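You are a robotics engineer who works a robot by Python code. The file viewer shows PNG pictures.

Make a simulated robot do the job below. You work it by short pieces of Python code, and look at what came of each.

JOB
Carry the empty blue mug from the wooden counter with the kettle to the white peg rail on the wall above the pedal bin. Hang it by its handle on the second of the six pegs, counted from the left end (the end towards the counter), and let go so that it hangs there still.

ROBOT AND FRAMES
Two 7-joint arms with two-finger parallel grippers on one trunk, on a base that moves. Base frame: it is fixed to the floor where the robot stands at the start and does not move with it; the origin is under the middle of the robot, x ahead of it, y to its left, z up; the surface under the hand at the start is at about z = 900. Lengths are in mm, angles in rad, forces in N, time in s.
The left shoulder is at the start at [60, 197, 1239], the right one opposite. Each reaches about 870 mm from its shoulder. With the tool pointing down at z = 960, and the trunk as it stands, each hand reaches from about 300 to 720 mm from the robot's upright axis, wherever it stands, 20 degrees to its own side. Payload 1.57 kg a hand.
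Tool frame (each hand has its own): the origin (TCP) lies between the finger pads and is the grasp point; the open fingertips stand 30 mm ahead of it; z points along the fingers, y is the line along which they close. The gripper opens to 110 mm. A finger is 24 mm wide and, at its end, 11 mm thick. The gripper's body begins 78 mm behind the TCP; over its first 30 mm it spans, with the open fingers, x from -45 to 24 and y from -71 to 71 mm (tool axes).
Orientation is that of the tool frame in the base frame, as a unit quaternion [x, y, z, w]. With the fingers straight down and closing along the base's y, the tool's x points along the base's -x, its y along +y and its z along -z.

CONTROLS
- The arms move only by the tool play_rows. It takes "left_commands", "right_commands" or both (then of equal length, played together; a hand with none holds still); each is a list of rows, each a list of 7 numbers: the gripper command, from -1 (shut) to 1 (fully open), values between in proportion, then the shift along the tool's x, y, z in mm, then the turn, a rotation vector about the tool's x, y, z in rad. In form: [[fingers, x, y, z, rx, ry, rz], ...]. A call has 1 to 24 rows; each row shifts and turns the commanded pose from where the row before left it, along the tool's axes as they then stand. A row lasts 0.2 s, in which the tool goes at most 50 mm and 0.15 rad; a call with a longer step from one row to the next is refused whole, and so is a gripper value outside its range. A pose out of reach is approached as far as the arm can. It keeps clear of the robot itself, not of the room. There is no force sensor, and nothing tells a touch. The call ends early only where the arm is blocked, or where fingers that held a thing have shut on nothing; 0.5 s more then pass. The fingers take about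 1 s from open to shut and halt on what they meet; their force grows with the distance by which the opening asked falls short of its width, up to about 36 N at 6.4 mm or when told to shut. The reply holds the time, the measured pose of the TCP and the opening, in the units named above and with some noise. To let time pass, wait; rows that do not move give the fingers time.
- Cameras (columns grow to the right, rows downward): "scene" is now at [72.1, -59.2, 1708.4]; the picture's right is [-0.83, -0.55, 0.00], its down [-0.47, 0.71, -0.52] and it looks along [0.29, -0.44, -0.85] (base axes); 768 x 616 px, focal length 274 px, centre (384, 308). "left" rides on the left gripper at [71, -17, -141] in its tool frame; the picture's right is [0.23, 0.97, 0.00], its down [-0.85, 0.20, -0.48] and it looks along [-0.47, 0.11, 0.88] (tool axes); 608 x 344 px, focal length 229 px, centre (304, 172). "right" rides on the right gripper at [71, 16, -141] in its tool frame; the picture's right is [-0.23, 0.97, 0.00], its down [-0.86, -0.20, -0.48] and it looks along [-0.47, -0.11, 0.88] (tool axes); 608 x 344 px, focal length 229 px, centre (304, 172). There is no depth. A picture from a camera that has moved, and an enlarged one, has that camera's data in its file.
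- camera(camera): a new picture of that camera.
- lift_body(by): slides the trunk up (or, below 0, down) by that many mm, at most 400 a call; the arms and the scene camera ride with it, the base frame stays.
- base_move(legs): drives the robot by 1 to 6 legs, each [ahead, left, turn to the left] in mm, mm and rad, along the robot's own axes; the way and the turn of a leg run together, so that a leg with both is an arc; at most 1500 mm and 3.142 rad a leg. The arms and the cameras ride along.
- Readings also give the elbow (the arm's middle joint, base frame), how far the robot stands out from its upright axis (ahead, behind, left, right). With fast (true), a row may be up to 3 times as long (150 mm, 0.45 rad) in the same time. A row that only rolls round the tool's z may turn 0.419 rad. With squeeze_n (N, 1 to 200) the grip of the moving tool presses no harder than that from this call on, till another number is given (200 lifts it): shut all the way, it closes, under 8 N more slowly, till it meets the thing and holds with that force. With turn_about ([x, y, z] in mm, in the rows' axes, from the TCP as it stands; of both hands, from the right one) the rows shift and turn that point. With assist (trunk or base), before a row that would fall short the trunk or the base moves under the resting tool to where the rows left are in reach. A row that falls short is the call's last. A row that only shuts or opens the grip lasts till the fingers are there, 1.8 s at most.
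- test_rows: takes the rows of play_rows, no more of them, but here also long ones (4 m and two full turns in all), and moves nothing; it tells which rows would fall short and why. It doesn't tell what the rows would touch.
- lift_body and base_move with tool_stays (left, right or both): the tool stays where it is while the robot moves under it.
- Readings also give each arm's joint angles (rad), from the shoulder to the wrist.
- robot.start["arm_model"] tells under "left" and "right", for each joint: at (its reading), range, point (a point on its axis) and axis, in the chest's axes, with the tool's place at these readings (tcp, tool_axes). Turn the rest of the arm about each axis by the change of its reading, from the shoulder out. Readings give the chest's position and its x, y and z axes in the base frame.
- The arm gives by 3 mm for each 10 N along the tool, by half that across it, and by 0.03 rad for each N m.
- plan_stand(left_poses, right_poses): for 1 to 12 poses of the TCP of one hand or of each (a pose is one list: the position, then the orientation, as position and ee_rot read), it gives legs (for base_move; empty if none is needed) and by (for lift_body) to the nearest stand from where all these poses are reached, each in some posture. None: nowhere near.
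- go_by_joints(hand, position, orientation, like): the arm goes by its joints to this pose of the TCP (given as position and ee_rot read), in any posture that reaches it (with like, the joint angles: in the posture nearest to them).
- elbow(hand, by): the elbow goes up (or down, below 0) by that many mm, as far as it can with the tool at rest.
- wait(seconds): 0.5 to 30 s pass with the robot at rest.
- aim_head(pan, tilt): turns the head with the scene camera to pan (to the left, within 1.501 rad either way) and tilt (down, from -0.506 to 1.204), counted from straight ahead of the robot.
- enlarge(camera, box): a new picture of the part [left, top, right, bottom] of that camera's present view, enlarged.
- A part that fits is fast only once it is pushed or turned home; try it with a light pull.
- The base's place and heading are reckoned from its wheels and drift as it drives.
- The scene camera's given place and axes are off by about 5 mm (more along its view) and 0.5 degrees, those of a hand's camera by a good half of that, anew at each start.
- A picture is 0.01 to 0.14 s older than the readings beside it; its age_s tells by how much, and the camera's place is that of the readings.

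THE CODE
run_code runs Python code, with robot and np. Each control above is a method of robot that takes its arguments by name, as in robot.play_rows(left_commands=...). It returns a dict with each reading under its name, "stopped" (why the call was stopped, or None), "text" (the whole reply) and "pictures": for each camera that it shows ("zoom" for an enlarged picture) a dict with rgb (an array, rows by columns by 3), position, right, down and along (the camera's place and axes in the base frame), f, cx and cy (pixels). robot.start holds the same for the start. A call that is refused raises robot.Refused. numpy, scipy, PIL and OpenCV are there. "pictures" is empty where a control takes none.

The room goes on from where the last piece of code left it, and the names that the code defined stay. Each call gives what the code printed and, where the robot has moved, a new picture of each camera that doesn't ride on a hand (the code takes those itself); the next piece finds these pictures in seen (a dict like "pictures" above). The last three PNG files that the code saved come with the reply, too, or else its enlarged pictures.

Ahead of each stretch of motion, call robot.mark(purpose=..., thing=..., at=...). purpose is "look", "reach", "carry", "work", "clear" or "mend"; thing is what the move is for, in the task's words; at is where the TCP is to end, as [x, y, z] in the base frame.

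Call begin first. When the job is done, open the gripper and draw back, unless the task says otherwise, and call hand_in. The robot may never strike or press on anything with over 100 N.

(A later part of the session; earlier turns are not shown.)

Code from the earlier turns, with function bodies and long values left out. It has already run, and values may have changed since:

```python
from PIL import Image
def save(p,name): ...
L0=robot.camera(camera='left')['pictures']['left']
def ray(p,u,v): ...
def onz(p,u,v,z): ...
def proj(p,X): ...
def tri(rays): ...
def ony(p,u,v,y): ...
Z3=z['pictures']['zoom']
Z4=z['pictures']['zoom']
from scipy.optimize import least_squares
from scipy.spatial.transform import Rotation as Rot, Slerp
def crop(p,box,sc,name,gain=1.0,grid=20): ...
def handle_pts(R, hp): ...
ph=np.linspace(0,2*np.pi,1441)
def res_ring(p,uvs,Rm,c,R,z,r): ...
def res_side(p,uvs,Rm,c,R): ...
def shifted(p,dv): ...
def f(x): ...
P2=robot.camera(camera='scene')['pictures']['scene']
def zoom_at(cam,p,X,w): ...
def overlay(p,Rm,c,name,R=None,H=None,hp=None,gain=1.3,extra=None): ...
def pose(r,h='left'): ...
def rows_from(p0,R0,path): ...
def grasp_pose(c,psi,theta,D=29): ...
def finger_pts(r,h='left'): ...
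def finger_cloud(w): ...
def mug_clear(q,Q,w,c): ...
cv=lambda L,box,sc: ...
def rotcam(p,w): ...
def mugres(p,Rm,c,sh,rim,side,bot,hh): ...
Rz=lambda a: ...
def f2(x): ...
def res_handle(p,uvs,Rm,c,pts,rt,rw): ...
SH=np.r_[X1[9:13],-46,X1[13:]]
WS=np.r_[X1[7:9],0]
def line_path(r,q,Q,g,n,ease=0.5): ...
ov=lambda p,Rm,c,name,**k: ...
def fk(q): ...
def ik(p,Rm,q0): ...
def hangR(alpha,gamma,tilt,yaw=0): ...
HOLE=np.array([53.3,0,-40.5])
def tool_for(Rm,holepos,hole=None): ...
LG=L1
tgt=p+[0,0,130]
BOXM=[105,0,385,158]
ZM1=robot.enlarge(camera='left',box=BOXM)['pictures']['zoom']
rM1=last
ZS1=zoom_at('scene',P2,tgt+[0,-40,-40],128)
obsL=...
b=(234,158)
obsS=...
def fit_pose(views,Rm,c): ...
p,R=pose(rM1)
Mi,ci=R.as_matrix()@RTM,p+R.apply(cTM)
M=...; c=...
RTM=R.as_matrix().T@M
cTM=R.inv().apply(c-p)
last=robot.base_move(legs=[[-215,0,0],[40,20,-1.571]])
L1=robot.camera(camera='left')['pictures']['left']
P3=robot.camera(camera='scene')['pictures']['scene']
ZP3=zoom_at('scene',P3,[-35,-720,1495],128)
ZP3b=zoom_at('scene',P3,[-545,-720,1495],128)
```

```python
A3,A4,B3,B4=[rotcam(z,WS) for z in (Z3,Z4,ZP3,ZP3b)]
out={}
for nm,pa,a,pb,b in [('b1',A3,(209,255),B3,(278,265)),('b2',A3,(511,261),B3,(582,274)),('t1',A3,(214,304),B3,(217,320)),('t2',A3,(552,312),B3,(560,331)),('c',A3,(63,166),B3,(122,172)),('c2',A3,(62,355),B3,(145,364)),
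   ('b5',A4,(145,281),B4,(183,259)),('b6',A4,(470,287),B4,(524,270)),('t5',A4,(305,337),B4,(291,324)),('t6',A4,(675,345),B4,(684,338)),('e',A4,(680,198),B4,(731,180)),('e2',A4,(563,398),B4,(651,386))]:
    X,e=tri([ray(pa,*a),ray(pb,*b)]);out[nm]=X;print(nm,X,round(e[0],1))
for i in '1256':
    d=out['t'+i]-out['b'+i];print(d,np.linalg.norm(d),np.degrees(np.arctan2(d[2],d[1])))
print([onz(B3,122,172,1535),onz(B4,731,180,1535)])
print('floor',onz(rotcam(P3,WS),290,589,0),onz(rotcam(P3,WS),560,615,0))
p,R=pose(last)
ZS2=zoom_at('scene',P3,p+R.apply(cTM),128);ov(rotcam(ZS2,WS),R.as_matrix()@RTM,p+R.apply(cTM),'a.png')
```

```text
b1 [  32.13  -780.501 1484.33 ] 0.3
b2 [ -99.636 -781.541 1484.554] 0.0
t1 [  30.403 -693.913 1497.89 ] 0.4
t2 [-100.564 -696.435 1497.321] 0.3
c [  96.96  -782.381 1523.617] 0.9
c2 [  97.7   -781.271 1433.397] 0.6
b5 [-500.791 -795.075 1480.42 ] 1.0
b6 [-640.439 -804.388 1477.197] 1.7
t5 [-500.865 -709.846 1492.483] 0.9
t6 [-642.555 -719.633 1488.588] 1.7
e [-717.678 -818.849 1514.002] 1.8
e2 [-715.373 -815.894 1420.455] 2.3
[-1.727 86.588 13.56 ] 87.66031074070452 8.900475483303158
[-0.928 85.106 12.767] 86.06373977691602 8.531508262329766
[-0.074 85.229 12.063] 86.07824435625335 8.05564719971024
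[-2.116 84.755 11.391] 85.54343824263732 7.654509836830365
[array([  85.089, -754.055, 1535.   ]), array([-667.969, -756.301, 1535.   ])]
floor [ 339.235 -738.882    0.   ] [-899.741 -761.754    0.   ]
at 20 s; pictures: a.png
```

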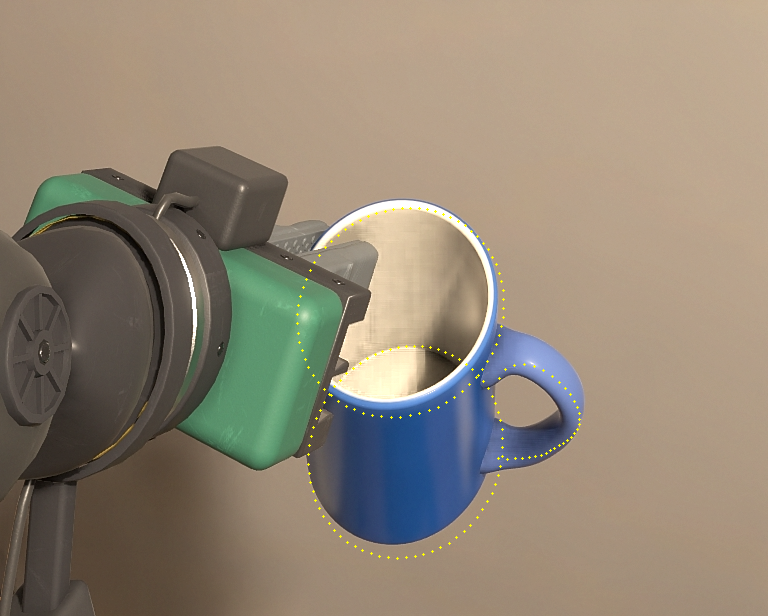

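```python
hp_=handle_pts(SH[0],SH[4:]);tg=np.gradient(hp_,axis=0);tg/=np.linalg.norm(tg,axis=1)[:,None];nin=np.c_[-tg[:,2],0*tg[:,0],tg[:,0]]
off=hp_+nin*(SH[2]+6.5)
for com in ([4.8,0,-55.4],[2,0,-52],[0,0,-48]):
    d=np.linalg.norm(off-com,axis=1);i=40+np.argmax(d[40:105]);v=off[i]-com;print(com,off[i],np.degrees(np.arctan2(v[2],v[0])))
TILT=np.radians(8);U=np.array([0,np.cos(TILT),np.sin(TILT)])
tip=np.array([-101,-678,1505.])
def boxd(P,lo,hi): return np.linalg.norm(np.maximum(np.maximum(np.array(lo)-P,P-np.array(hi)),0),axis=1).min()
def clear(Rm,holepos,tip,hole=None):
    pt,Rt=tool_for(Rm,holepos,hole);V=np.cross([1,0,0],U)
    peg=np.array([tip+[128,0,0]-U*s+r*(np.cos(a)*np.array([1,0,0])+np.sin(a)*V) for s,r in [(0,0),(0,9),(3,12),(12,12),(25,7),(45,7),(70,7)] for a in np.arange(0,6.28,.4)])
    P=Rt.inv().apply(peg-pt)
    c=pt+Rt.apply(cTM);t=ph[::20];mug=np.concatenate([np.c_[39.4*np.cos(t),39.4*np.sin(t),0*t+z] for z in(0,-92)])@Rm.T+c
    return dict(body=round(boxd(P,[-24,-71,-135],[24,71,-78])),bump=round(boxd(P,[-55,-24,-135],[-24,24,-78])),cons=round(boxd(P,[-45,-71,-135],[24,71,-78])),mug_rail=round(mug[:,1].min()-(tip[1]-81)))
for al in (15,22):
    for ga in (0,4,8):
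        print(al,ga,clear(hangR(np.radians(al),np.radians(ga),TILT),tip-U*32,tip))
RH=hangR(np.radians(22),np.radians(4),TILT)
pt,Rt=tool_for(RH,tip+U*58);print(pt,Rt.as_quat())
p,R=pose(last);print((R.inv()*Rt).magnitude())
rows=line_path(last,pt,Rt,-1,14)
print(robot.test_rows(left_commands=rows+[[-1]+list(Rt.inv().apply(-U*115))+[0,0,0]])['text'],np.abs(np.array(rows)).max(0))
```

```text
[4.8, 0, -55.4] [ 59.535   0.    -33.627] 21.692259970500526
[2, 0, -52] [ 60.09    0.    -35.209] 16.122369458154008
[0, 0, -48] [ 60.462   0.    -36.734] 10.555378391663291
15 0 {'body': 14, 'bump': 28, 'cons': 0, 'mug_rail': 16}
15 4 {'body': 23, 'bump': 28, 'cons': 8, 'mug_rail': 15}
15 8 {'body': 31, 'bump': 28, 'cons': 16, 'mug_rail': 12}
22 0 {'body': 12, 'bump': 14, 'cons': 1, 'mug_rail': 15}
22 4 {'body': 20, 'bump': 15, 'cons': 6, 'mug_rail': 16}
22 8 {'body': 28, 'bump': 18, 'cons': 14, 'mug_rail': 13}
[ -28.259 -604.243 1446.68 ] [ 0.403  0.676 -0.596 -0.161]
1.2458617832563468
every row is in reach [ 1.    22.266 18.572 14.667  0.063  0.021  0.089]
at 20 s; pictures: scene
```

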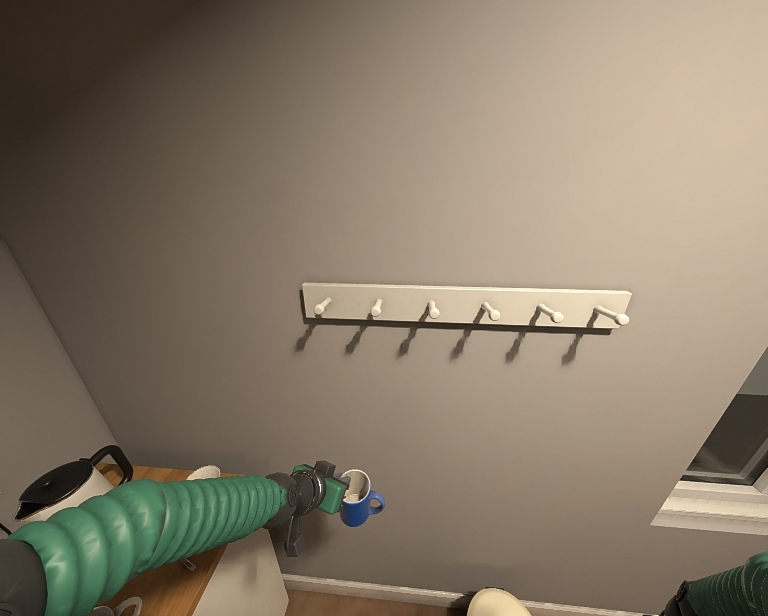

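```python
RH=hangR(np.radians(18),np.radians(5),TILT)
pt,Rt=tool_for(RH,tip+U*55)
robot.mark(purpose='carry',thing='blue mug',at=[float(a) for a in pt])
last=robot.play_rows(left_commands=line_path(last,pt,Rt,-1,13));print(last['text'],pt,Rt.as_quat())
rA=last
LA=robot.camera(camera='left')['pictures']['left'];save(LA,'a.png')
PA=robot.camera(camera='scene')['pictures']['scene']
p,R=pose(last);M,c=R.as_matrix()@RTM,p+R.apply(cTM)
ZSA=zoom_at('scene',PA,tip+[45,0,-50],128);ov(rotcam(ZSA,WS),M,c,'b.png',gain=1)
ZLA=robot.enlarge(camera='left',box=[20,0,380,204])['pictures']['zoom'];ov(ZLA,M,c,'c.png',gain=1,extra=[tip-U*s for s in range(0,85,5)])
```

```text
clock: 23.7
left_position: [-33.2, -603.4, 1442.6]
left_ee_rot: [0.376, 0.674, -0.611, -0.175]
left_width: 9.9
left_joint angles: [1.454, 0.658, 1.662, 1.733, 0.649, 0.513, -0.035]
left_elbow: [201.0, -127.2, 1488.1]
right_position: [-586.8, -333.1, 997.8]
right_ee_rot: [0.705, 0.709, 0.0, -0.001]
right_width: 110.0
right_joint angles: [0.536, 0.445, -0.176, 2.244, 0.171, 0.464, -0.846]
right_elbow: [-464.6, -214.8, 1502.0]
left joints allow a turn about the tool's z of: [4.363, -3.316]
trunk travel left (down, up): [-734.0, 256.0]
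robot x, y, heading: [-178.4, -14.3, -1.56]
stands out: [621.0, 316.0, 454.0, 481.0]
chest position: [-177.6, -15.3, 1237.8]
chest axes: [[0.0043, -1.0, -0.002], [1.0, 0.0043, 0.0], [0.0, -0.002, 1.0]]
head pan, tilt: [0.079, 0.421] [ -33.302 -605.801 1441.465] [ 0.375  0.673 -0.613 -0.174]
at 24 s; pictures: scene, a.png, b.png, c.png
```

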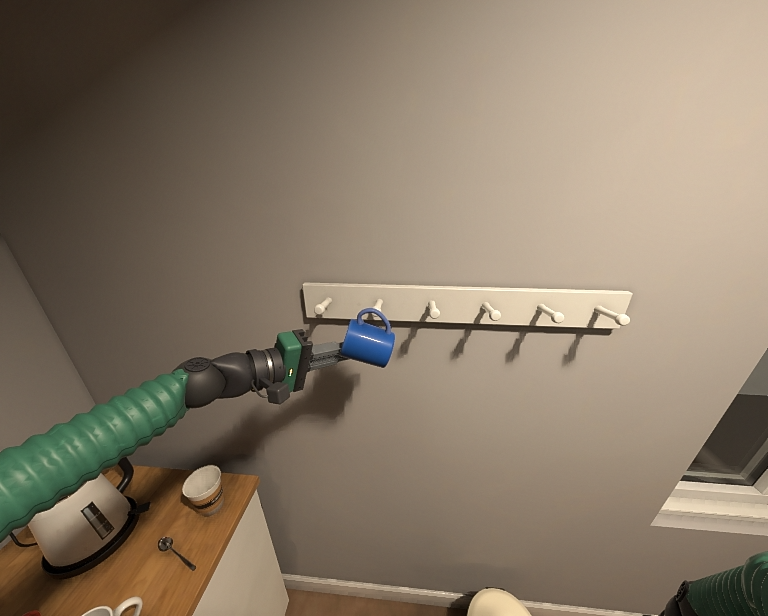

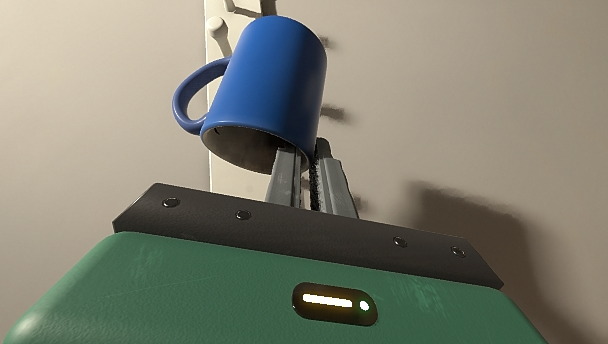

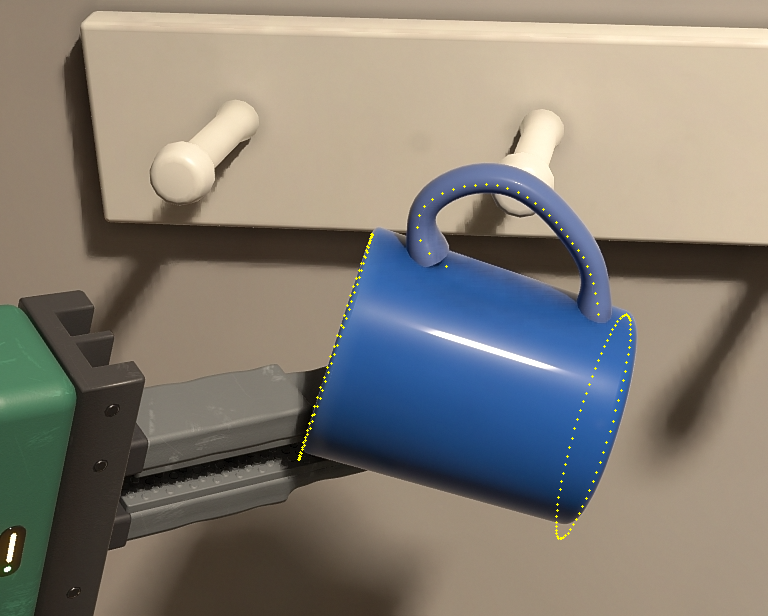

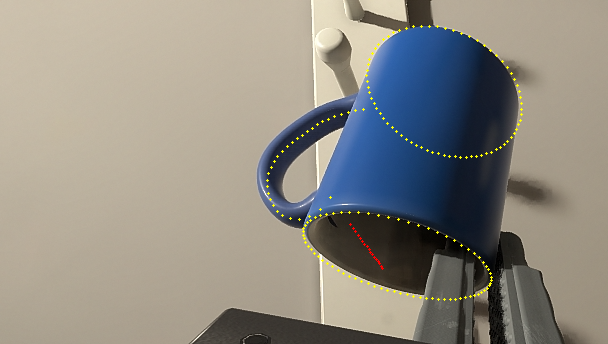

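```python
ZL3p=robot.enlarge(camera='left',box=[175,0,277,58])['pictures']['zoom'];crop(ZL3p,[140,0,480,344],3,'a.png',1.2)
ZS23=robot.enlarge(camera='scene',box=[325,275,453,377])['pictures']['zoom'];crop(ZS23,[80,130,440,570],3,'b.png',1.2)
crop(ZS23,[580,130,720,280],6,'c.png',1.1)
```

```text
at 24 s; pictures: a.png, b.png, c.png
```

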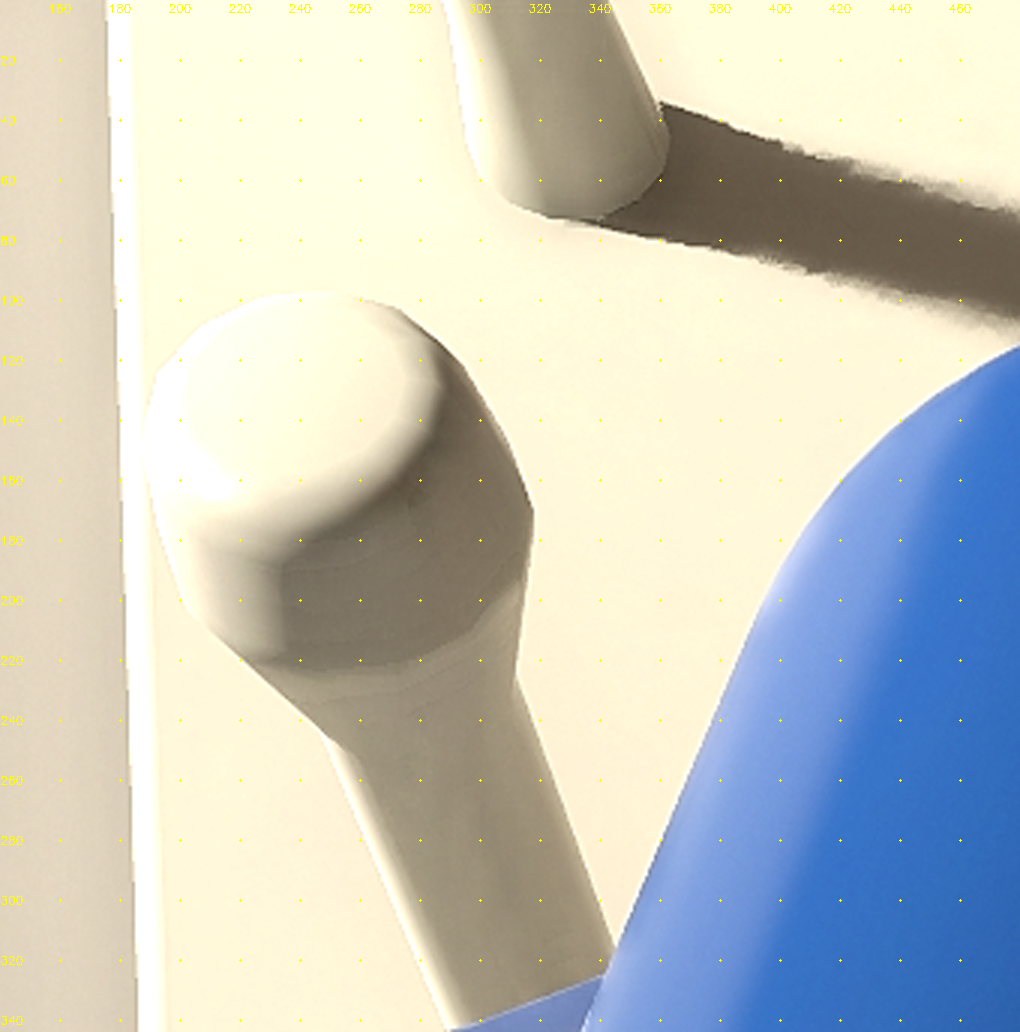

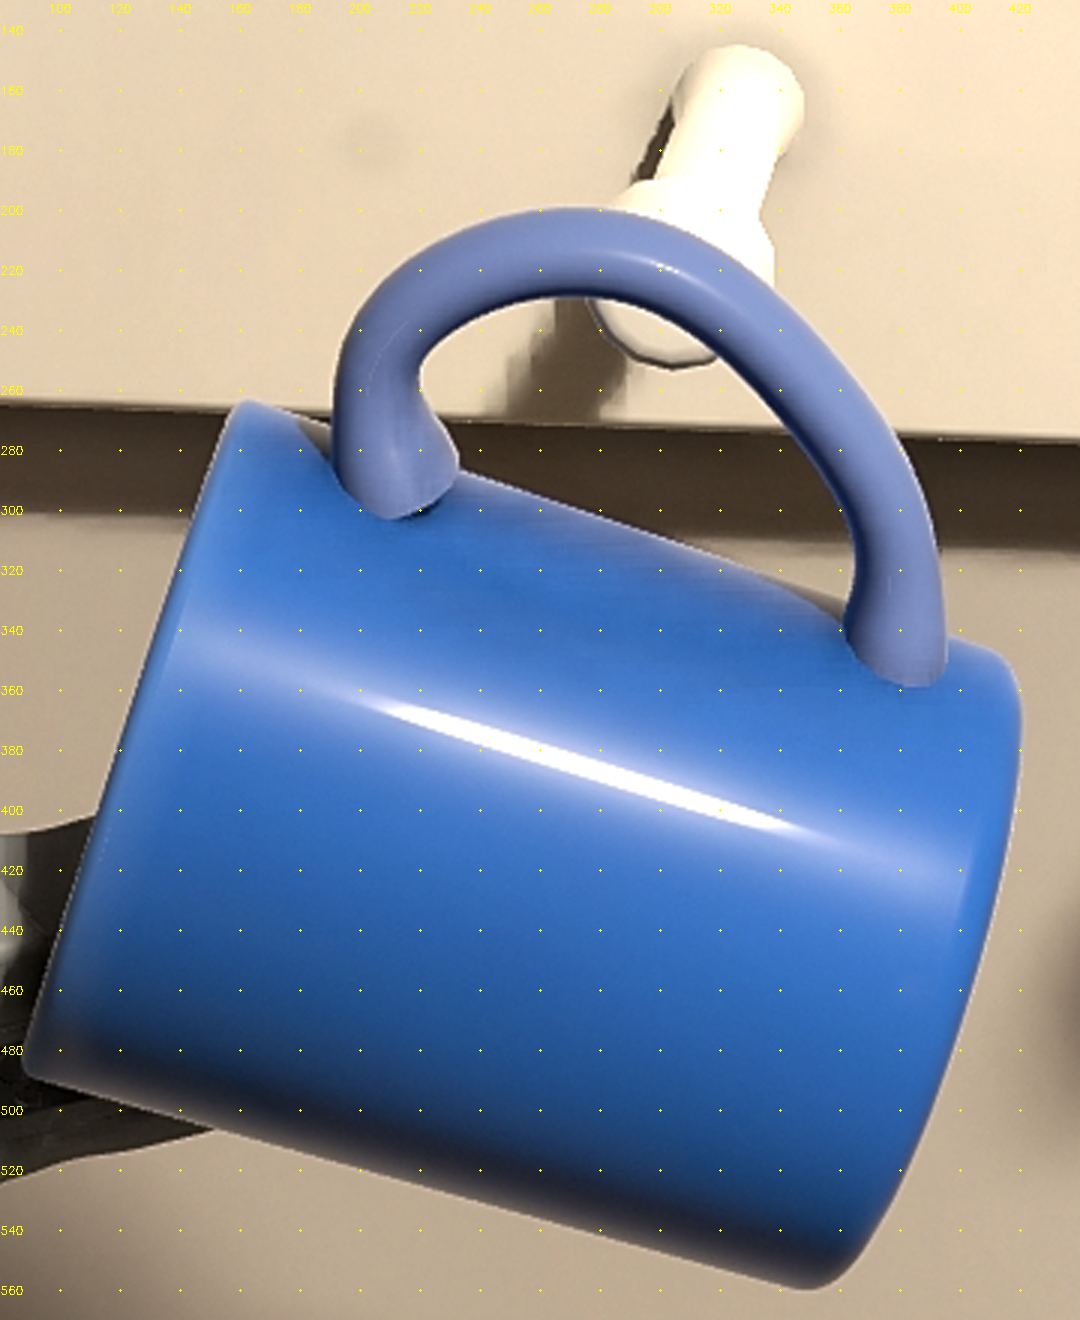

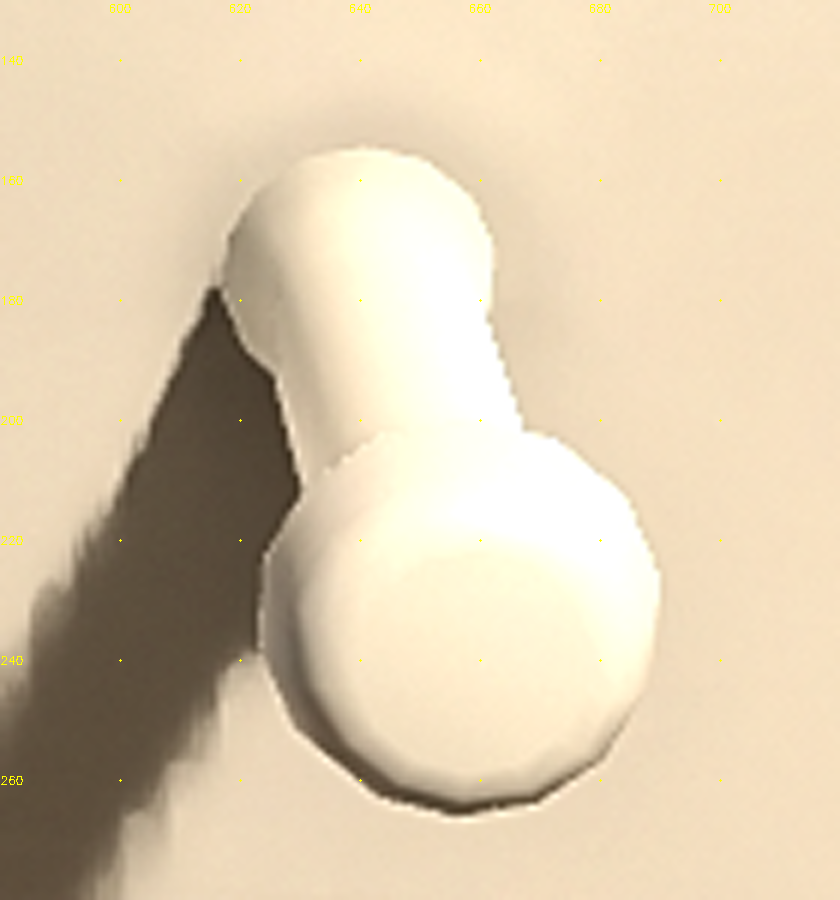

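```python
ZM2=robot.enlarge(camera='left',box=[90,5,400,180])['pictures']['zoom'];crop(ZM2,[130,0,500,344],3,'a.png',1.3)
ZH2=robot.enlarge(camera='left',box=[120,48,286,142])['pictures']['zoom'];crop(ZH2,[170,10,450,344],3,'b.png',1.3)
```

```text
at 24 s; pictures: a.png, b.png
```

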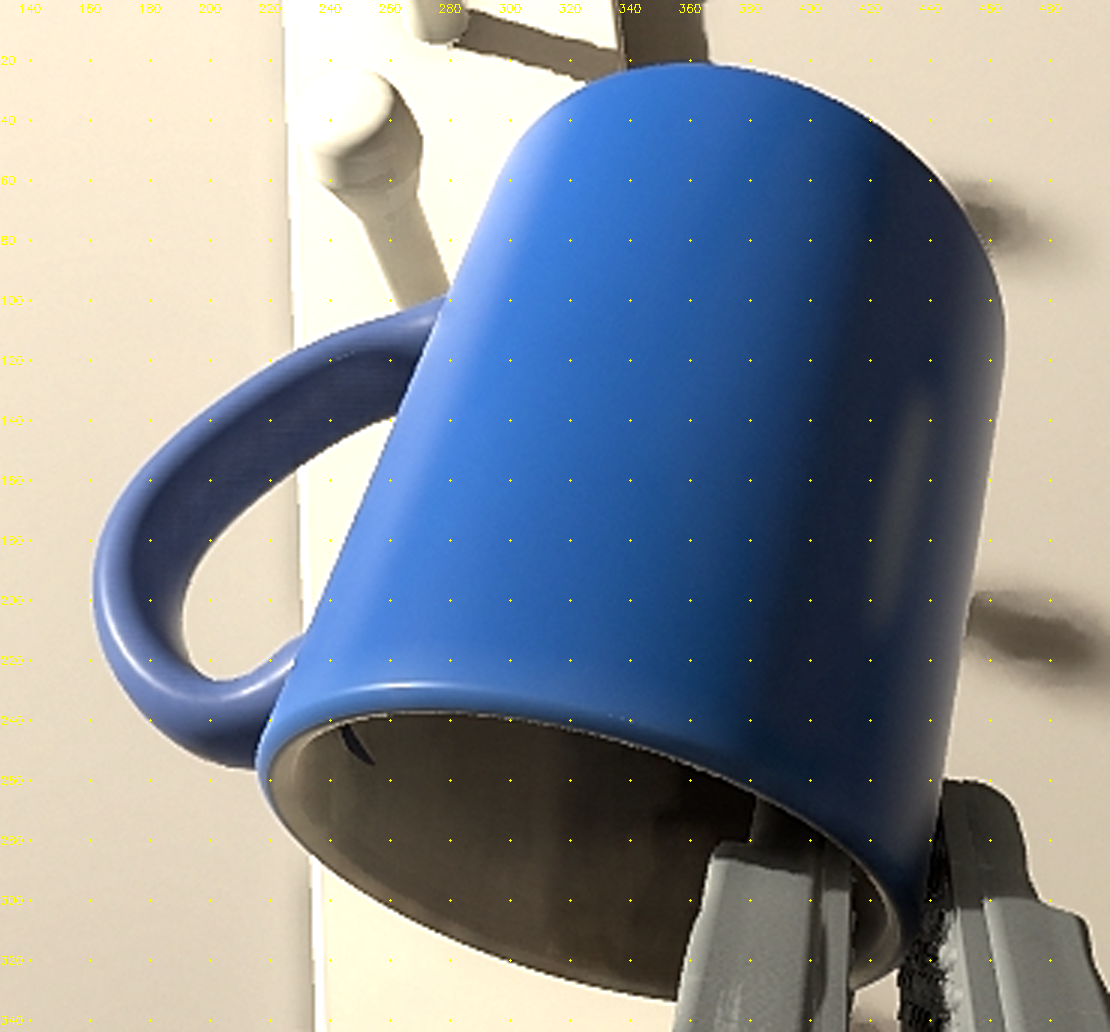

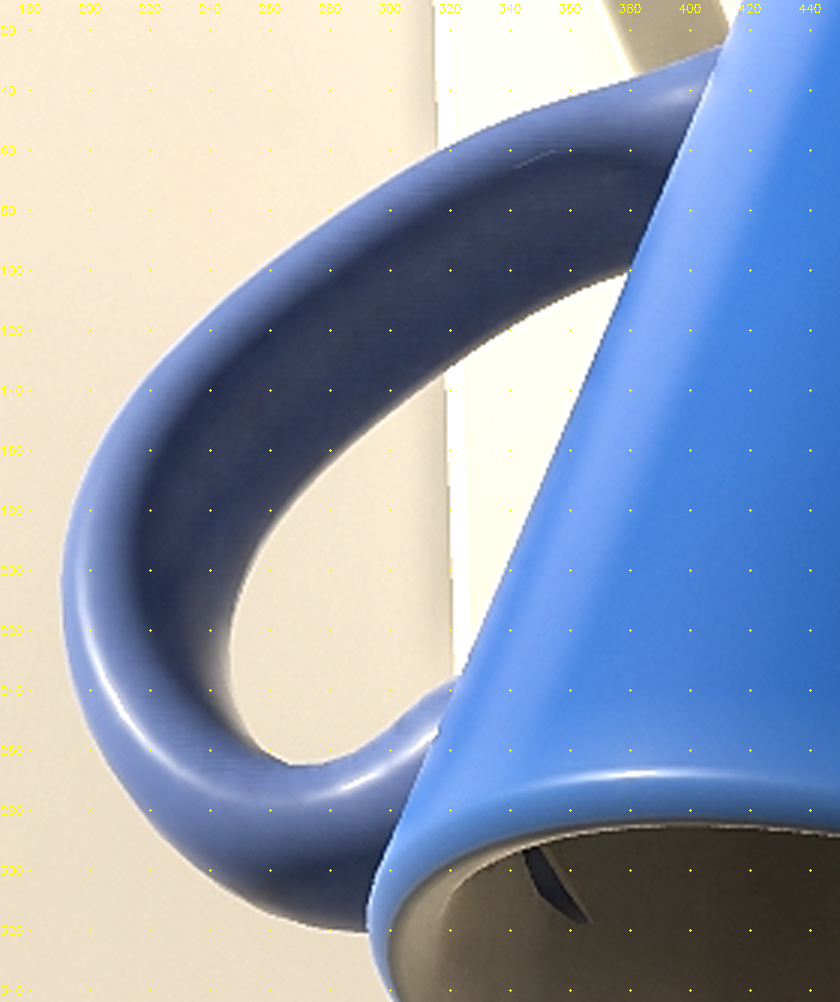

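```python
b=(130,0)
oL=(cv([(256,770),(275,822),(320,868),(400,918),(500,961),(600,989),(660,998)],b,3),cv([(490,199),(460,266),(380,456),(330,570),(996,430),(980,533),(955,700)],b,3),
 cv([(530,128),(600,77),(700,63),(800,85),(880,131),(950,196),(995,275)],b,3),[])
oH=([],[],[],cv([(560,102),(480,131),(400,172),(320,226),(240,286),(160,361),(100,442),(68,525),(61,600),(76,700),(120,795),(200,885),(290,925),(570,296),(500,335),(420,393),(340,455),(270,530),(238,595),(229,660),(243,725),(298,765),(350,754)],(170,10),3))
b=(80,130)
oS=(cv([(233,410),(200,507),(150,658),(110,780),(60,935),(24,1060)],b,3),cv([(520,486),(650,531),(760,568),(250,1138),(450,1194),(700,1264)],b,3),cv([(1022,715),(1008,855),(975,990),(920,1143),(860,1256)],b,3),
 cv([(335,370),(365,302),(420,254),(500,218),(580,207),(660,222),(800,315),(860,386),(910,465),(440,341),(490,311),(560,296),(620,303),(680,329),(740,373),(800,441),(845,510)],b,3))
def f3(x):
    M_=Rot.from_rotvec(x[3:6]/50).as_matrix()@M;c_=c+x[:3];w=WS+np.r_[x[6:8]/600,0];sh=SH.copy();sh[:4]+=x[8:12];sh[5:]+=x[12:]
    return np.r_[mugres(ZM2,M_,c_,sh,*oL),mugres(ZH2,M_,c_,sh,*oH),mugres(rotcam(ZS23,w),M_,c_,sh,*oS),x[6:8]*.03,x[8:]*.5]
so=least_squares(f3,np.zeros(23));x=so.x;print(x,so.fun.std());print(so.fun)
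MA=Rot.from_rotvec(x[3:6]/50).as_matrix()@M;cA=c+x[:3];WA=WS+np.r_[x[6:8]/600,0];SH2=SH.copy();SH2[:4]+=x[8:12];SH2[5:]+=x[12:]
hp_=handle_pts(SH2[0],SH2[4:])
best=max(((min(h-SH2[0],np.linalg.norm(hp_-[h,0,a],axis=1).min()-SH2[2]),h,a) for h in np.arange(45,60,.1) for a in np.arange(-55,-25,.5)));print(best,SH2)
HOLE2=np.array([best[1],0,best[2]]);print('hole',cA+MA@HOLE2)
k3L=cv([(157,375),(200,324),(260,299),(330,292),(400,308),(460,362),(505,440),(533,510),(525,590),(146,440),(160,535),(190,615),(270,688)],(140,0),3)
s3L=cv([(345,790),(400,922),(440,1012),(535,730),(575,838),(608,928)],(140,0),3)
b4L=cv([(668,145),(650,190),(590,218),(520,206),(475,165)],(140,0),3)
k3S=cv([(305,480),(375,436),(550,437),(625,492),(659,580),(652,675),(608,760),(535,803),(460,816),(380,799),(300,736),(259,650),(265,560)],(580,130),6)
s3S=cv([(280,395),(298,475),(497,345),(520,420)],(580,130),6)
b3S=cv([(228,250),(275,180),(365,147),(445,175),(494,260)],(580,130),6)
k2S=cv([(588,303),(607,340),(640,364),(675,370),(712,360),(774,255),(635,184)],(80,130),3)
b2S=cv([(678,90),(700,57),(740,45),(785,64),(804,105),(790,145)],(80,130),3)
def pegres(p,uvs,t,u,ss,rs):
    s=np.arange(ss[0],ss[-1]+.01,(ss[-1]-ss[0])/200);s=np.r_[s,ss];r=np.interp(s,ss,rs);out=[]
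    for uv in uvs:
        o,d=ray(p,*uv);C=t-np.outer(s,u);Q=o+np.outer(((C-o)@u)/(d@u),d);out.append((np.linalg.norm(Q-C,axis=1)-r).min())
    return np.array(out)
SA=rotcam(ZS23,WA)
def f4(x):
    t3=x[:3];sp=np.array([x[3],x[4],x[5]]);u=np.array([x[6]/100,1,x[7]/100]);u/=np.linalg.norm(u);L=x[8]
    ss=[0,2,x[9],21,L-10,L];rs=[x[10]-2,x[10],x[11],x[12],x[12],x[13]]
    return np.r_[pegres(ZL3p,k3L+s3L,t3,u,ss,rs),.5*pegres(ZL3p,b4L,t3-sp,u,ss,rs),pegres(SA,k3S+s3S+b3S,t3,u,ss,rs),pegres(SA,k2S+b2S,t3+sp,u,ss,rs),(x[4]+x[6]*1.26),x[5]*.5]
so=least_squares(f4,[-227,-678,1505,126,0,0,0,14,81,11,10.5,12,7,9]);XP=so.x;print(XP,so.fun.std());print(so.fun)
tip2=XP[:3]+XP[3:6];U2=np.array([XP[6]/100,1,XP[7]/100]);U2/=np.linalg.norm(U2)
d=cA+MA@HOLE2-tip2;print('tip2',tip2,U2,'along',d@U2,'off',d-U2*(d@U2),'in mug',MA.T@(d-U2*(d@U2)),MA.T@U2)
```

```text
[-1.709  1.293 -0.317  0.35  -0.129  0.752 -3.632 -0.64  -0.764 -0.835 -0.199  0.302  0.033 -0.398 -0.794 -0.446 -0.488 -0.492 -0.033  0.117  0.135
  0.567 -0.097] 0.24244566439901932
[ 0.495  0.483  0.295 -0.011 -0.129 -0.256 -0.539 -0.762 -0.397  0.032  0.456 -0.492 -0.032  0.771 -0.179  0.144  0.131  0.082 -0.085 -0.055 -0.061
 -0.147  0.078  0.152  0.019 -0.009 -0.011  0.019 -0.034 -0.086 -0.034  0.065  0.426  0.202 -0.152 -0.12   0.077 -0.022 -0.091  0.095  0.222  0.227
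  0.107  0.142 -0.173 -0.344 -0.166 -0.078 -0.045 -0.045  0.567  0.094 -0.191  0.347 -0.002 -0.443 -0.171 -0.066 -0.025 -0.119 -0.143  0.188 -0.251
 -0.28   0.071  0.215 -0.004 -0.17  -0.277 -0.406  0.025 -0.203 -0.215  0.045  0.167 -0.067 -0.058 -0.059 -0.109 -0.019 -0.382 -0.417 -0.099  0.151
  0.016 -0.199 -0.397 -0.223 -0.244 -0.246 -0.017  0.058  0.067  0.284 -0.048]
(np.float64(13.749980890896971), np.float64(52.400000000000105), np.float64(-40.5)) [ 38.637  94.997   4.455   7.398 -46.     35.579  31.362  28.944  27.973  28.805  31.134  33.794  35.286  35.965  33.157  17.763]
hole [-102.474 -620.885 1512.215]
[ -227.795  -663.419  1509.519   123.424     0.631     0.251    -0.529    13.574    76.527 -1201.607    11.869   289.778     6.635     8.421] 0.7873445458560936
[-0.091  0.845  0.863  0.692  0.354 -0.466  0.018  2.088  1.094 -1.358 -0.964  1.393  0.262 -0.002  0.207  0.194  0.256  0.188  0.104 -0.377  0.073
  0.273  0.246  0.638  0.424 -4.383  0.371  0.07  -0.625 -0.821 -0.392 -0.457 -0.361 -0.235 -0.03   0.324  0.61   0.637  0.762 -0.088 -0.188  0.561
  0.102 -0.095 -0.286 -0.094 -0.547 -0.141  0.041 -0.18  -0.697 -0.029  0.256  0.204 -0.064 -0.353 -0.355 -0.108  0.06  -0.036  0.125]
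tip2 [-104.37  -662.788 1509.769] [-0.005  0.991  0.135] along 41.840082192019395 off [ 2.115  0.443 -3.182] in mug [-3.712  0.153  0.999] [-0.017 -0.996  0.09 ]
at 24 s; pictures: none, as the robot has not moved
```

```python
lo=[-260,-720,1470,115,-5,-5,-5,5,65,6,8,10,5,6];hi=[-200,-640,1530,135,5,5,5,25,95,17,12,13,8,11]
so=least_squares(f4,[-228,-665,1509,124,0,0,0,14,78,11,10.3,11.7,6.6,8.4],bounds=(lo,hi));XP=so.x;print(XP,so.fun.std());print(so.fun)
tip2=XP[:3]+XP[3:6];U2=np.array([XP[6]/100,1,XP[7]/100]);U2/=np.linalg.norm(U2)
d=cA+MA@HOLE2-tip2;print('tip2',tip2,U2,'along',d@U2,'off',d-U2*(d@U2),'in mug',MA.T@(d-U2*(d@U2)),MA.T@U2)
p,R=pose(rA);RTM=R.as_matrix().T@MA;cTM=R.inv().apply(cA-p);HOLE=HOLE2;SH=SH2
```

```text
[-227.79  -659.991 1509.556  123.716    0.677   -0.197   -0.412   12.82    80.36    10.013   10.204   11.794    6.331    8.396] 0.5999277442351091
[ 0.119  0.171 -0.217 -0.043  0.234  0.135  0.017 -0.107  0.143 -0.318  0.011 -0.112  0.292  0.518  0.648  0.578  0.343  0.34   0.313 -0.127  0.176
  0.205  0.04   0.384  0.159 -4.078 -0.413 -0.216 -0.29   0.122  0.228 -0.012  0.07   0.33   0.433  0.156 -0.085  0.985  0.671  0.181 -0.048  0.591
 -0.037 -0.338 -0.5   -0.123 -0.062 -0.082 -0.053 -0.188 -0.379 -0.317 -0.178  0.093 -0.026 -0.156 -0.079  0.103  0.134  0.157 -0.098]
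tip2 [-104.074 -659.314 1509.359] [-0.004  0.992  0.127] along 38.47310864159535 off [ 1.757  0.268 -2.036] in mug [-2.499  0.152  1.02 ] [-0.024 -0.996  0.089]
at 24 s; pictures: none, as the robot has not moved
```

```python
k3S.pop(1)
so=least_squares(f4,XP,bounds=(lo,hi));XP=so.x;print(XP,so.fun.std())
tip2=XP[:3]+XP[3:6];U2=np.array([-0.004,np.cos(np.radians(7.9)),np.sin(np.radians(7.9))])
pt,Rt=tool_for(RH,tip2+U2*5)
robot.mark(purpose='carry',thing='blue mug',at=[float(a) for a in pt])
last=robot.play_rows(left_commands=line_path(last,pt,Rt,-1,4,ease=.8));print(last['left_position'],last['left_ee_rot'],last['stopped'],pt,Rt.as_quat())
rB=last
p,R=pose(last);M,c=R.as_matrix()@RTM,p+R.apply(cTM)
ZHB=robot.enlarge(camera='left',box=[120,48,286,142])['pictures']['zoom'];crop(ZHB,[170,10,450,344],3,'a.png',1.1)
ZSB=robot.enlarge(camera='scene',box=[325,275,453,377])['pictures']['zoom'];crop(ZSB,[90,120,450,530],3,'b.png',1.1)
V2=np.cross([1,0,0],U2)
ring=lambda t,s,r:[t-U2*s+r*(np.cos(a)*np.array([1,0,0])+np.sin(a)*V2) for a in np.arange(0,6.28,.25)]
ov(ZHB,M,c,'c.png',gain=1,extra=ring(tip2,2,10.2))
```

```text
[-227.558 -659.743 1509.521  123.34     0.831    0.017   -0.641   12.826   79.793    9.449   10.164   11.768    6.838    8.488] 0.15725266898680743
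[-35.5, -638.8, 1441.2] [0.38, 0.667, -0.615, -0.179] None [ -35.078 -638.086 1440.112] [ 0.38   0.668 -0.614 -0.178]
at 25 s; pictures: scene, a.png, b.png, c.png
```

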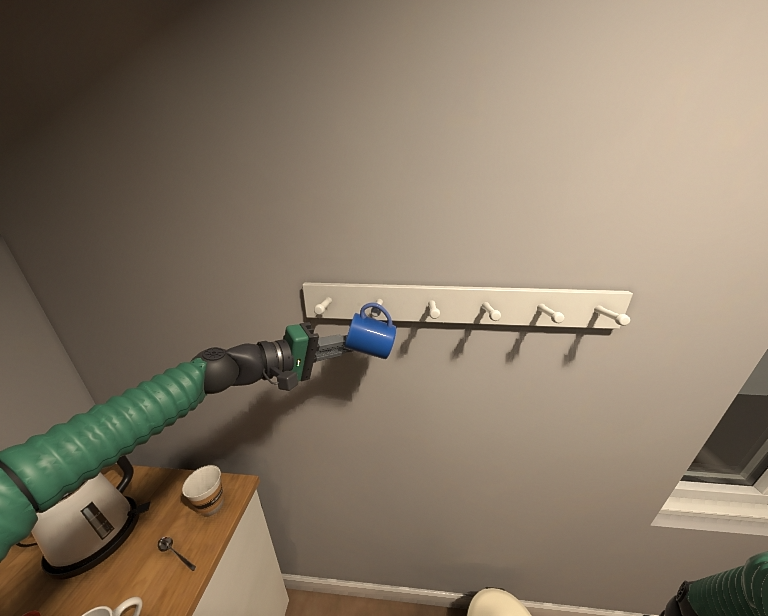

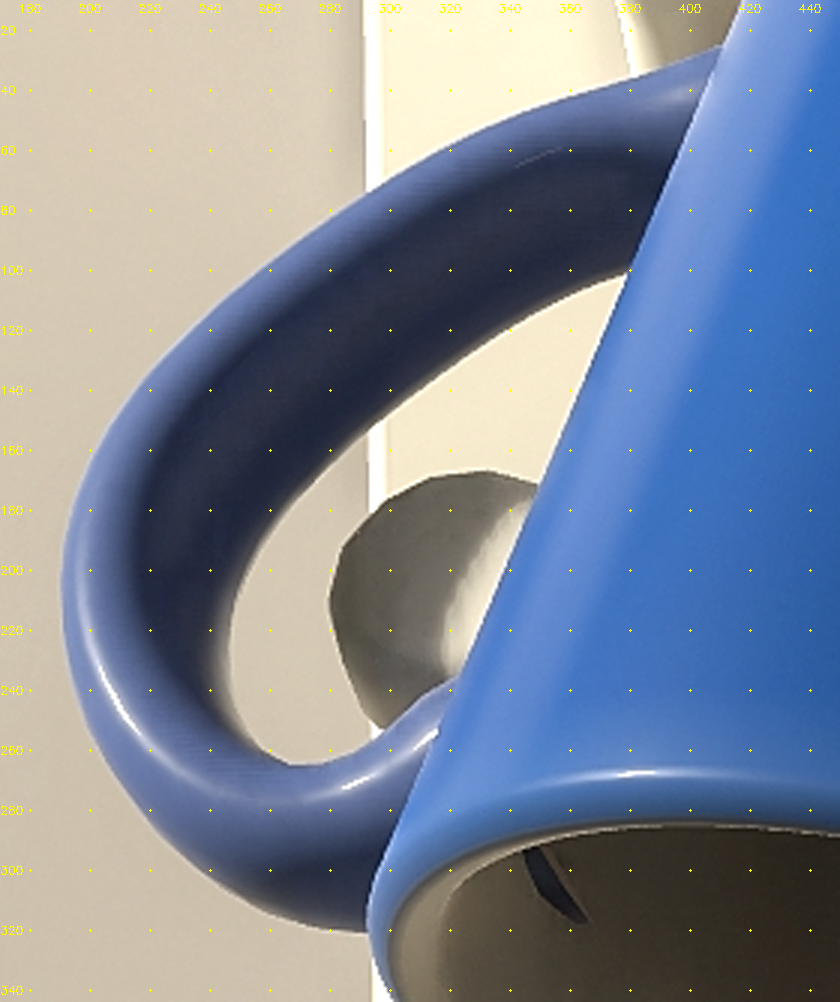

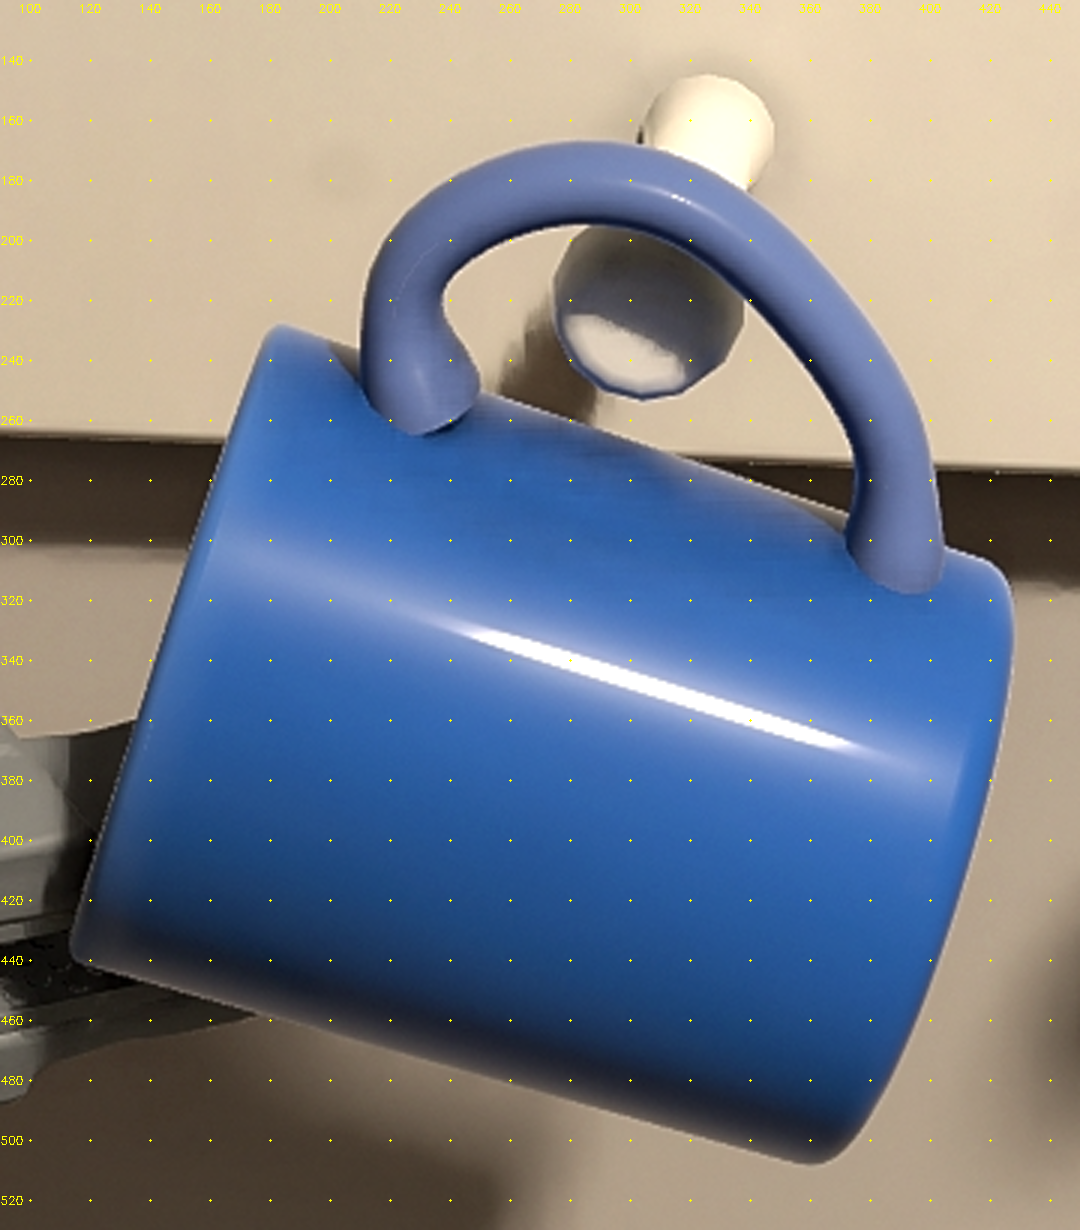

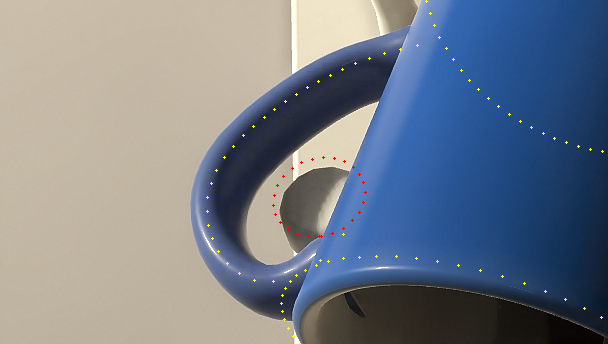

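```python
b=(90,120)
oSB=(cv([(262,347),(223,455),(172,610),(135,722),(90,868)],b,3),cv([(540,410),(670,452),(800,497),(260,1012),(500,1081),(720,1143)],b,3),cv([(1014,625),(1002,750),(970,880),(920,1020),(862,1128)],b,3),
 cv([(364,300),(390,232),(440,186),(510,152),(590,141),(660,152),(750,193),(830,272),(900,385),(465,263),(510,237),(580,223),(650,235),(750,303),(810,368),(850,440)],b,3))
k2L=cv([(535,484),(485,470),(430,477),(385,500),(343,545),(329,600),(343,660),(368,716)],(170,10),3)
k2SB=cv([(572,240),(553,285),(556,330),(575,368),(610,394),(643,401),(685,393),(727,360),(744,325)],b,3)
ss=[0,2,XP[9],21,XP[8]-10,XP[8]];rs=[XP[10]-2,XP[10],XP[11],XP[12],XP[12],XP[13]]
def f5(x):
    S=rotcam(ZSB,WA+np.r_[x[3:5]/600,0]);t=tip2+x[:3]
    return np.r_[mugres(S,M,c,SH,*oSB),pegres(S,k2SB,t,U2,ss,rs),pegres(ZHB,k2L,t,U2,ss,rs)]
so=least_squares(f5,np.zeros(5));print(so.x,so.fun);print(mugres(ZHB,M,c,SH,*oH).std())
tipB=tip2+so.x[:3];WB=WA+np.r_[so.x[3:5]/600,0]
d=c+M@HOLE-tipB;print('tip',tipB,'along',d@U2,'off',d-U2*(d@U2),'in mug',M.T@(d-U2*(d@U2)))
print(clear(M,tipB-U2*30,tipB-[4,0,0]))
```

```text
[-0.898 -4.417  0.16   1.952  1.638] [-0.559 -0.149 -0.019  0.119 -0.     0.214  0.076 -0.406  0.053 -0.29  -0.747 -0.179  0.033  0.089 -0.012 -0.237 -0.03  -0.337 -0.298  0.119  0.062
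 -0.144  0.231 -0.207 -1.242 -0.059 -0.263 -0.262 -0.01   0.113 -0.295  0.153 -0.07  -0.164  0.095  0.001  0.007  0.019  0.223  0.081  0.016 -0.25
 -0.06   0.016 -0.004  0.056 -0.053  0.122  0.108]
2.024236692712905
tip [-105.116 -663.328 1509.698] along 9.037051650710563 off [ 0.561 -0.066  0.492] in mug [0.299 0.057 0.684]
{'body': 23, 'bump': 25, 'cons': 10, 'mug_rail': 17}
at 25 s; pictures: none, as the robot has not moved
```

```python
for z,r in ((ZM1,rM1),(ZM2,rA),(ZH2,rA),(ZL3p,rA),(ZHB,rB)):
    p_,R_=pose(r);print(R_.inv().apply(z['position']-p_),R_.inv().apply(z['right']),R_.inv().apply(z['along']),z['f'],z['cx'],z['cy'])
print(mugres(ZHB,M,c,SH,*oH));print(mugres(ZH2,MA,cA,SH,*oH))
print(RTM,cTM)
rr=robot.enlarge(camera='left',box=[120,48,286,142]);print(rr['text'],list(rr))
```

```text
[  70.399  -17.765 -142.989] [ 0.225  0.974 -0.001] [-0.466  0.109  0.878] 497.7 432.1 373.5
[  70.502  -18.573 -139.845] [ 0.227  0.974 -0.002] [-0.466  0.11   0.878] 449.6 419.7 327.9
[  70.502  -18.573 -139.845] [ 0.227  0.974 -0.002] [-0.466  0.11   0.878] 838.8 673.6 453.8
[  70.502  -18.573 -139.845] [ 0.227  0.974 -0.002] [-0.466  0.11   0.878] 1359.5 766.6 1020.1
[  69.132  -15.805 -140.636] [ 0.228  0.974 -0.001] [-0.467  0.11   0.878] 838.8 673.6 453.8
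[-2.195 -2.05  -2.033 -2.177 -2.264 -2.294 -2.248 -2.165 -1.964 -1.366 -0.366  1.289  2.033  2.099  2.186  2.434  2.373  2.316  2.415  2.129  0.237
 -2.061 -2.314]
[-0.147  0.078  0.152  0.019 -0.009 -0.011  0.019 -0.034 -0.086 -0.034  0.065  0.426  0.202 -0.152 -0.12   0.077 -0.022 -0.091  0.095  0.222  0.227
  0.107  0.142]
[[-0.111 -0.748 -0.655]
 [-0.984  0.174 -0.032]
 [ 0.138  0.641 -0.755]] [ -3.433 -36.035   9.124]
3.66 times; it has an f, cx and cy of its own ['stopped', 'text', '3.66 times; it has an f, cx and cy of its own', 'pictures']
at 25 s; pictures: 072_zoom.png
```

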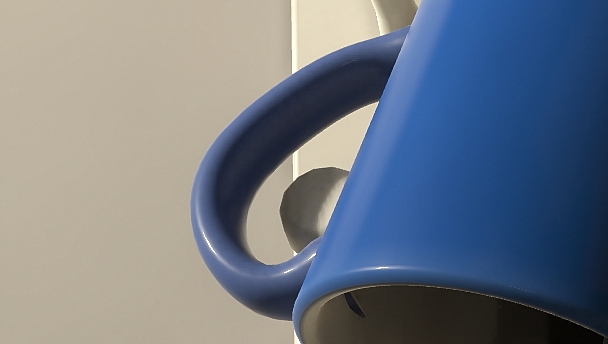

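```python
def camframe(z):
    B=np.c_[z['right'],z['down'],z['along']];u,_,vt=np.linalg.svd(B);return np.array(z['position'],float),u@vt
o,B=camframe(ZH2);RCM=B.T@MA;cCM=B.T@(cA-o)
def mug_from(z):
    o,B=camframe(z);return B@RCM,o+B@cCM
RTC=np.mean([pose(r)[1].as_matrix().T@camframe(z)[1] for z,r in ((ZM1,rM1),(ZH2,rA),(ZHB,rB),(L0,robot.start))],0);u_,_,vt=np.linalg.svd(RTC);RTC=u_@vt
def tool_from(z):
    o,B=camframe(z);Rm=B@RTC.T;return o-Rm@[70.6,-17.2,-141.3],Rot.from_matrix(Rm)
M,c=mug_from(ZHB)
so=least_squares(f5,np.zeros(5));print(so.x,so.fun.std());print(mugres(ZHB,M,c,SH,*oH).std())
tipB=tip2+so.x[:3];WB=WA+np.r_[so.x[3:5]/600,0]
d=c+M@HOLE-tipB;print('tip',tipB,'along',d@U2,'off',d-U2*(d@U2),'in mug',M.T@(d-U2*(d@U2)))
print('A: cmd [-33.3 -605.8 1441.5] read',rA['left_position'],'from cam',tool_from(ZH2)[0])
print('B: cmd',pt,'read',rB['left_position'],'from cam',tool_from(ZHB)[0])
print([tool_from(robot.camera(camera='left')['pictures']['left'])[0] for i in range(3)])
```

```text
[ 0.981 -2.013 -0.483  0.441 -0.623] 0.24174628573141396
0.13656743588596934
tip [-103.237 -660.925 1509.055] along 5.812780819468247 off [ 1.089  0.064 -0.428] in mug [-0.745  0.073  0.901]
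A: cmd [-33.3 -605.8 1441.5] read [-33.2, -603.4, 1442.6] from cam [ -34.51  -604.444 1443.623]
B: cmd [ -35.078 -638.086 1440.112] read [-35.5, -638.8, 1441.2] from cam [ -34.543 -640.416 1440.108]
[array([ -34.543, -640.416, 1440.108]), array([ -34.543, -640.416, 1440.108]), array([ -34.543, -640.416, 1440.108])]
at 25 s; pictures: none, as the robot has not moved
```

```python
p,R=tool_from(ZHB)
offv=d-U2*(d@U2)
steps=[-offv-U2*3,-U2*5,-U2*6,-U2*6,-U2*6,-U2*6,-U2*5]
robot.mark(purpose='carry',thing='blue mug',at=[float(a) for a in p+sum(steps)])
last=robot.play_rows(left_commands=[[-1]+[float(a) for a in R.inv().apply(s)]+[0,0,0] for s in steps]);print(last['left_position'],last['left_ee_rot'],last['left_width'],last['stopped'],p+sum(steps))
rC=last
ZHC=robot.enlarge(camera='left',box=[120,48,286,142])['pictures']['zoom'];crop(ZHC,[170,10,450,344],3,'a.png',1.1)
ZSC=robot.enlarge(camera='scene',box=[325,275,453,377])['pictures']['zoom'];crop(ZSC,[90,110,450,500],3,'b.png',1.1)
save(robot.enlarge(camera='scene',box=[260,275,420,403])['pictures']['zoom'],'c.png')
```

```text
[-36.3, -675.4, 1435.1] [0.377, 0.668, -0.617, -0.176] 9.9 None [ -35.484 -677.128 1435.45 ]
at 27 s; pictures: scene, a.png, b.png, c.png
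```

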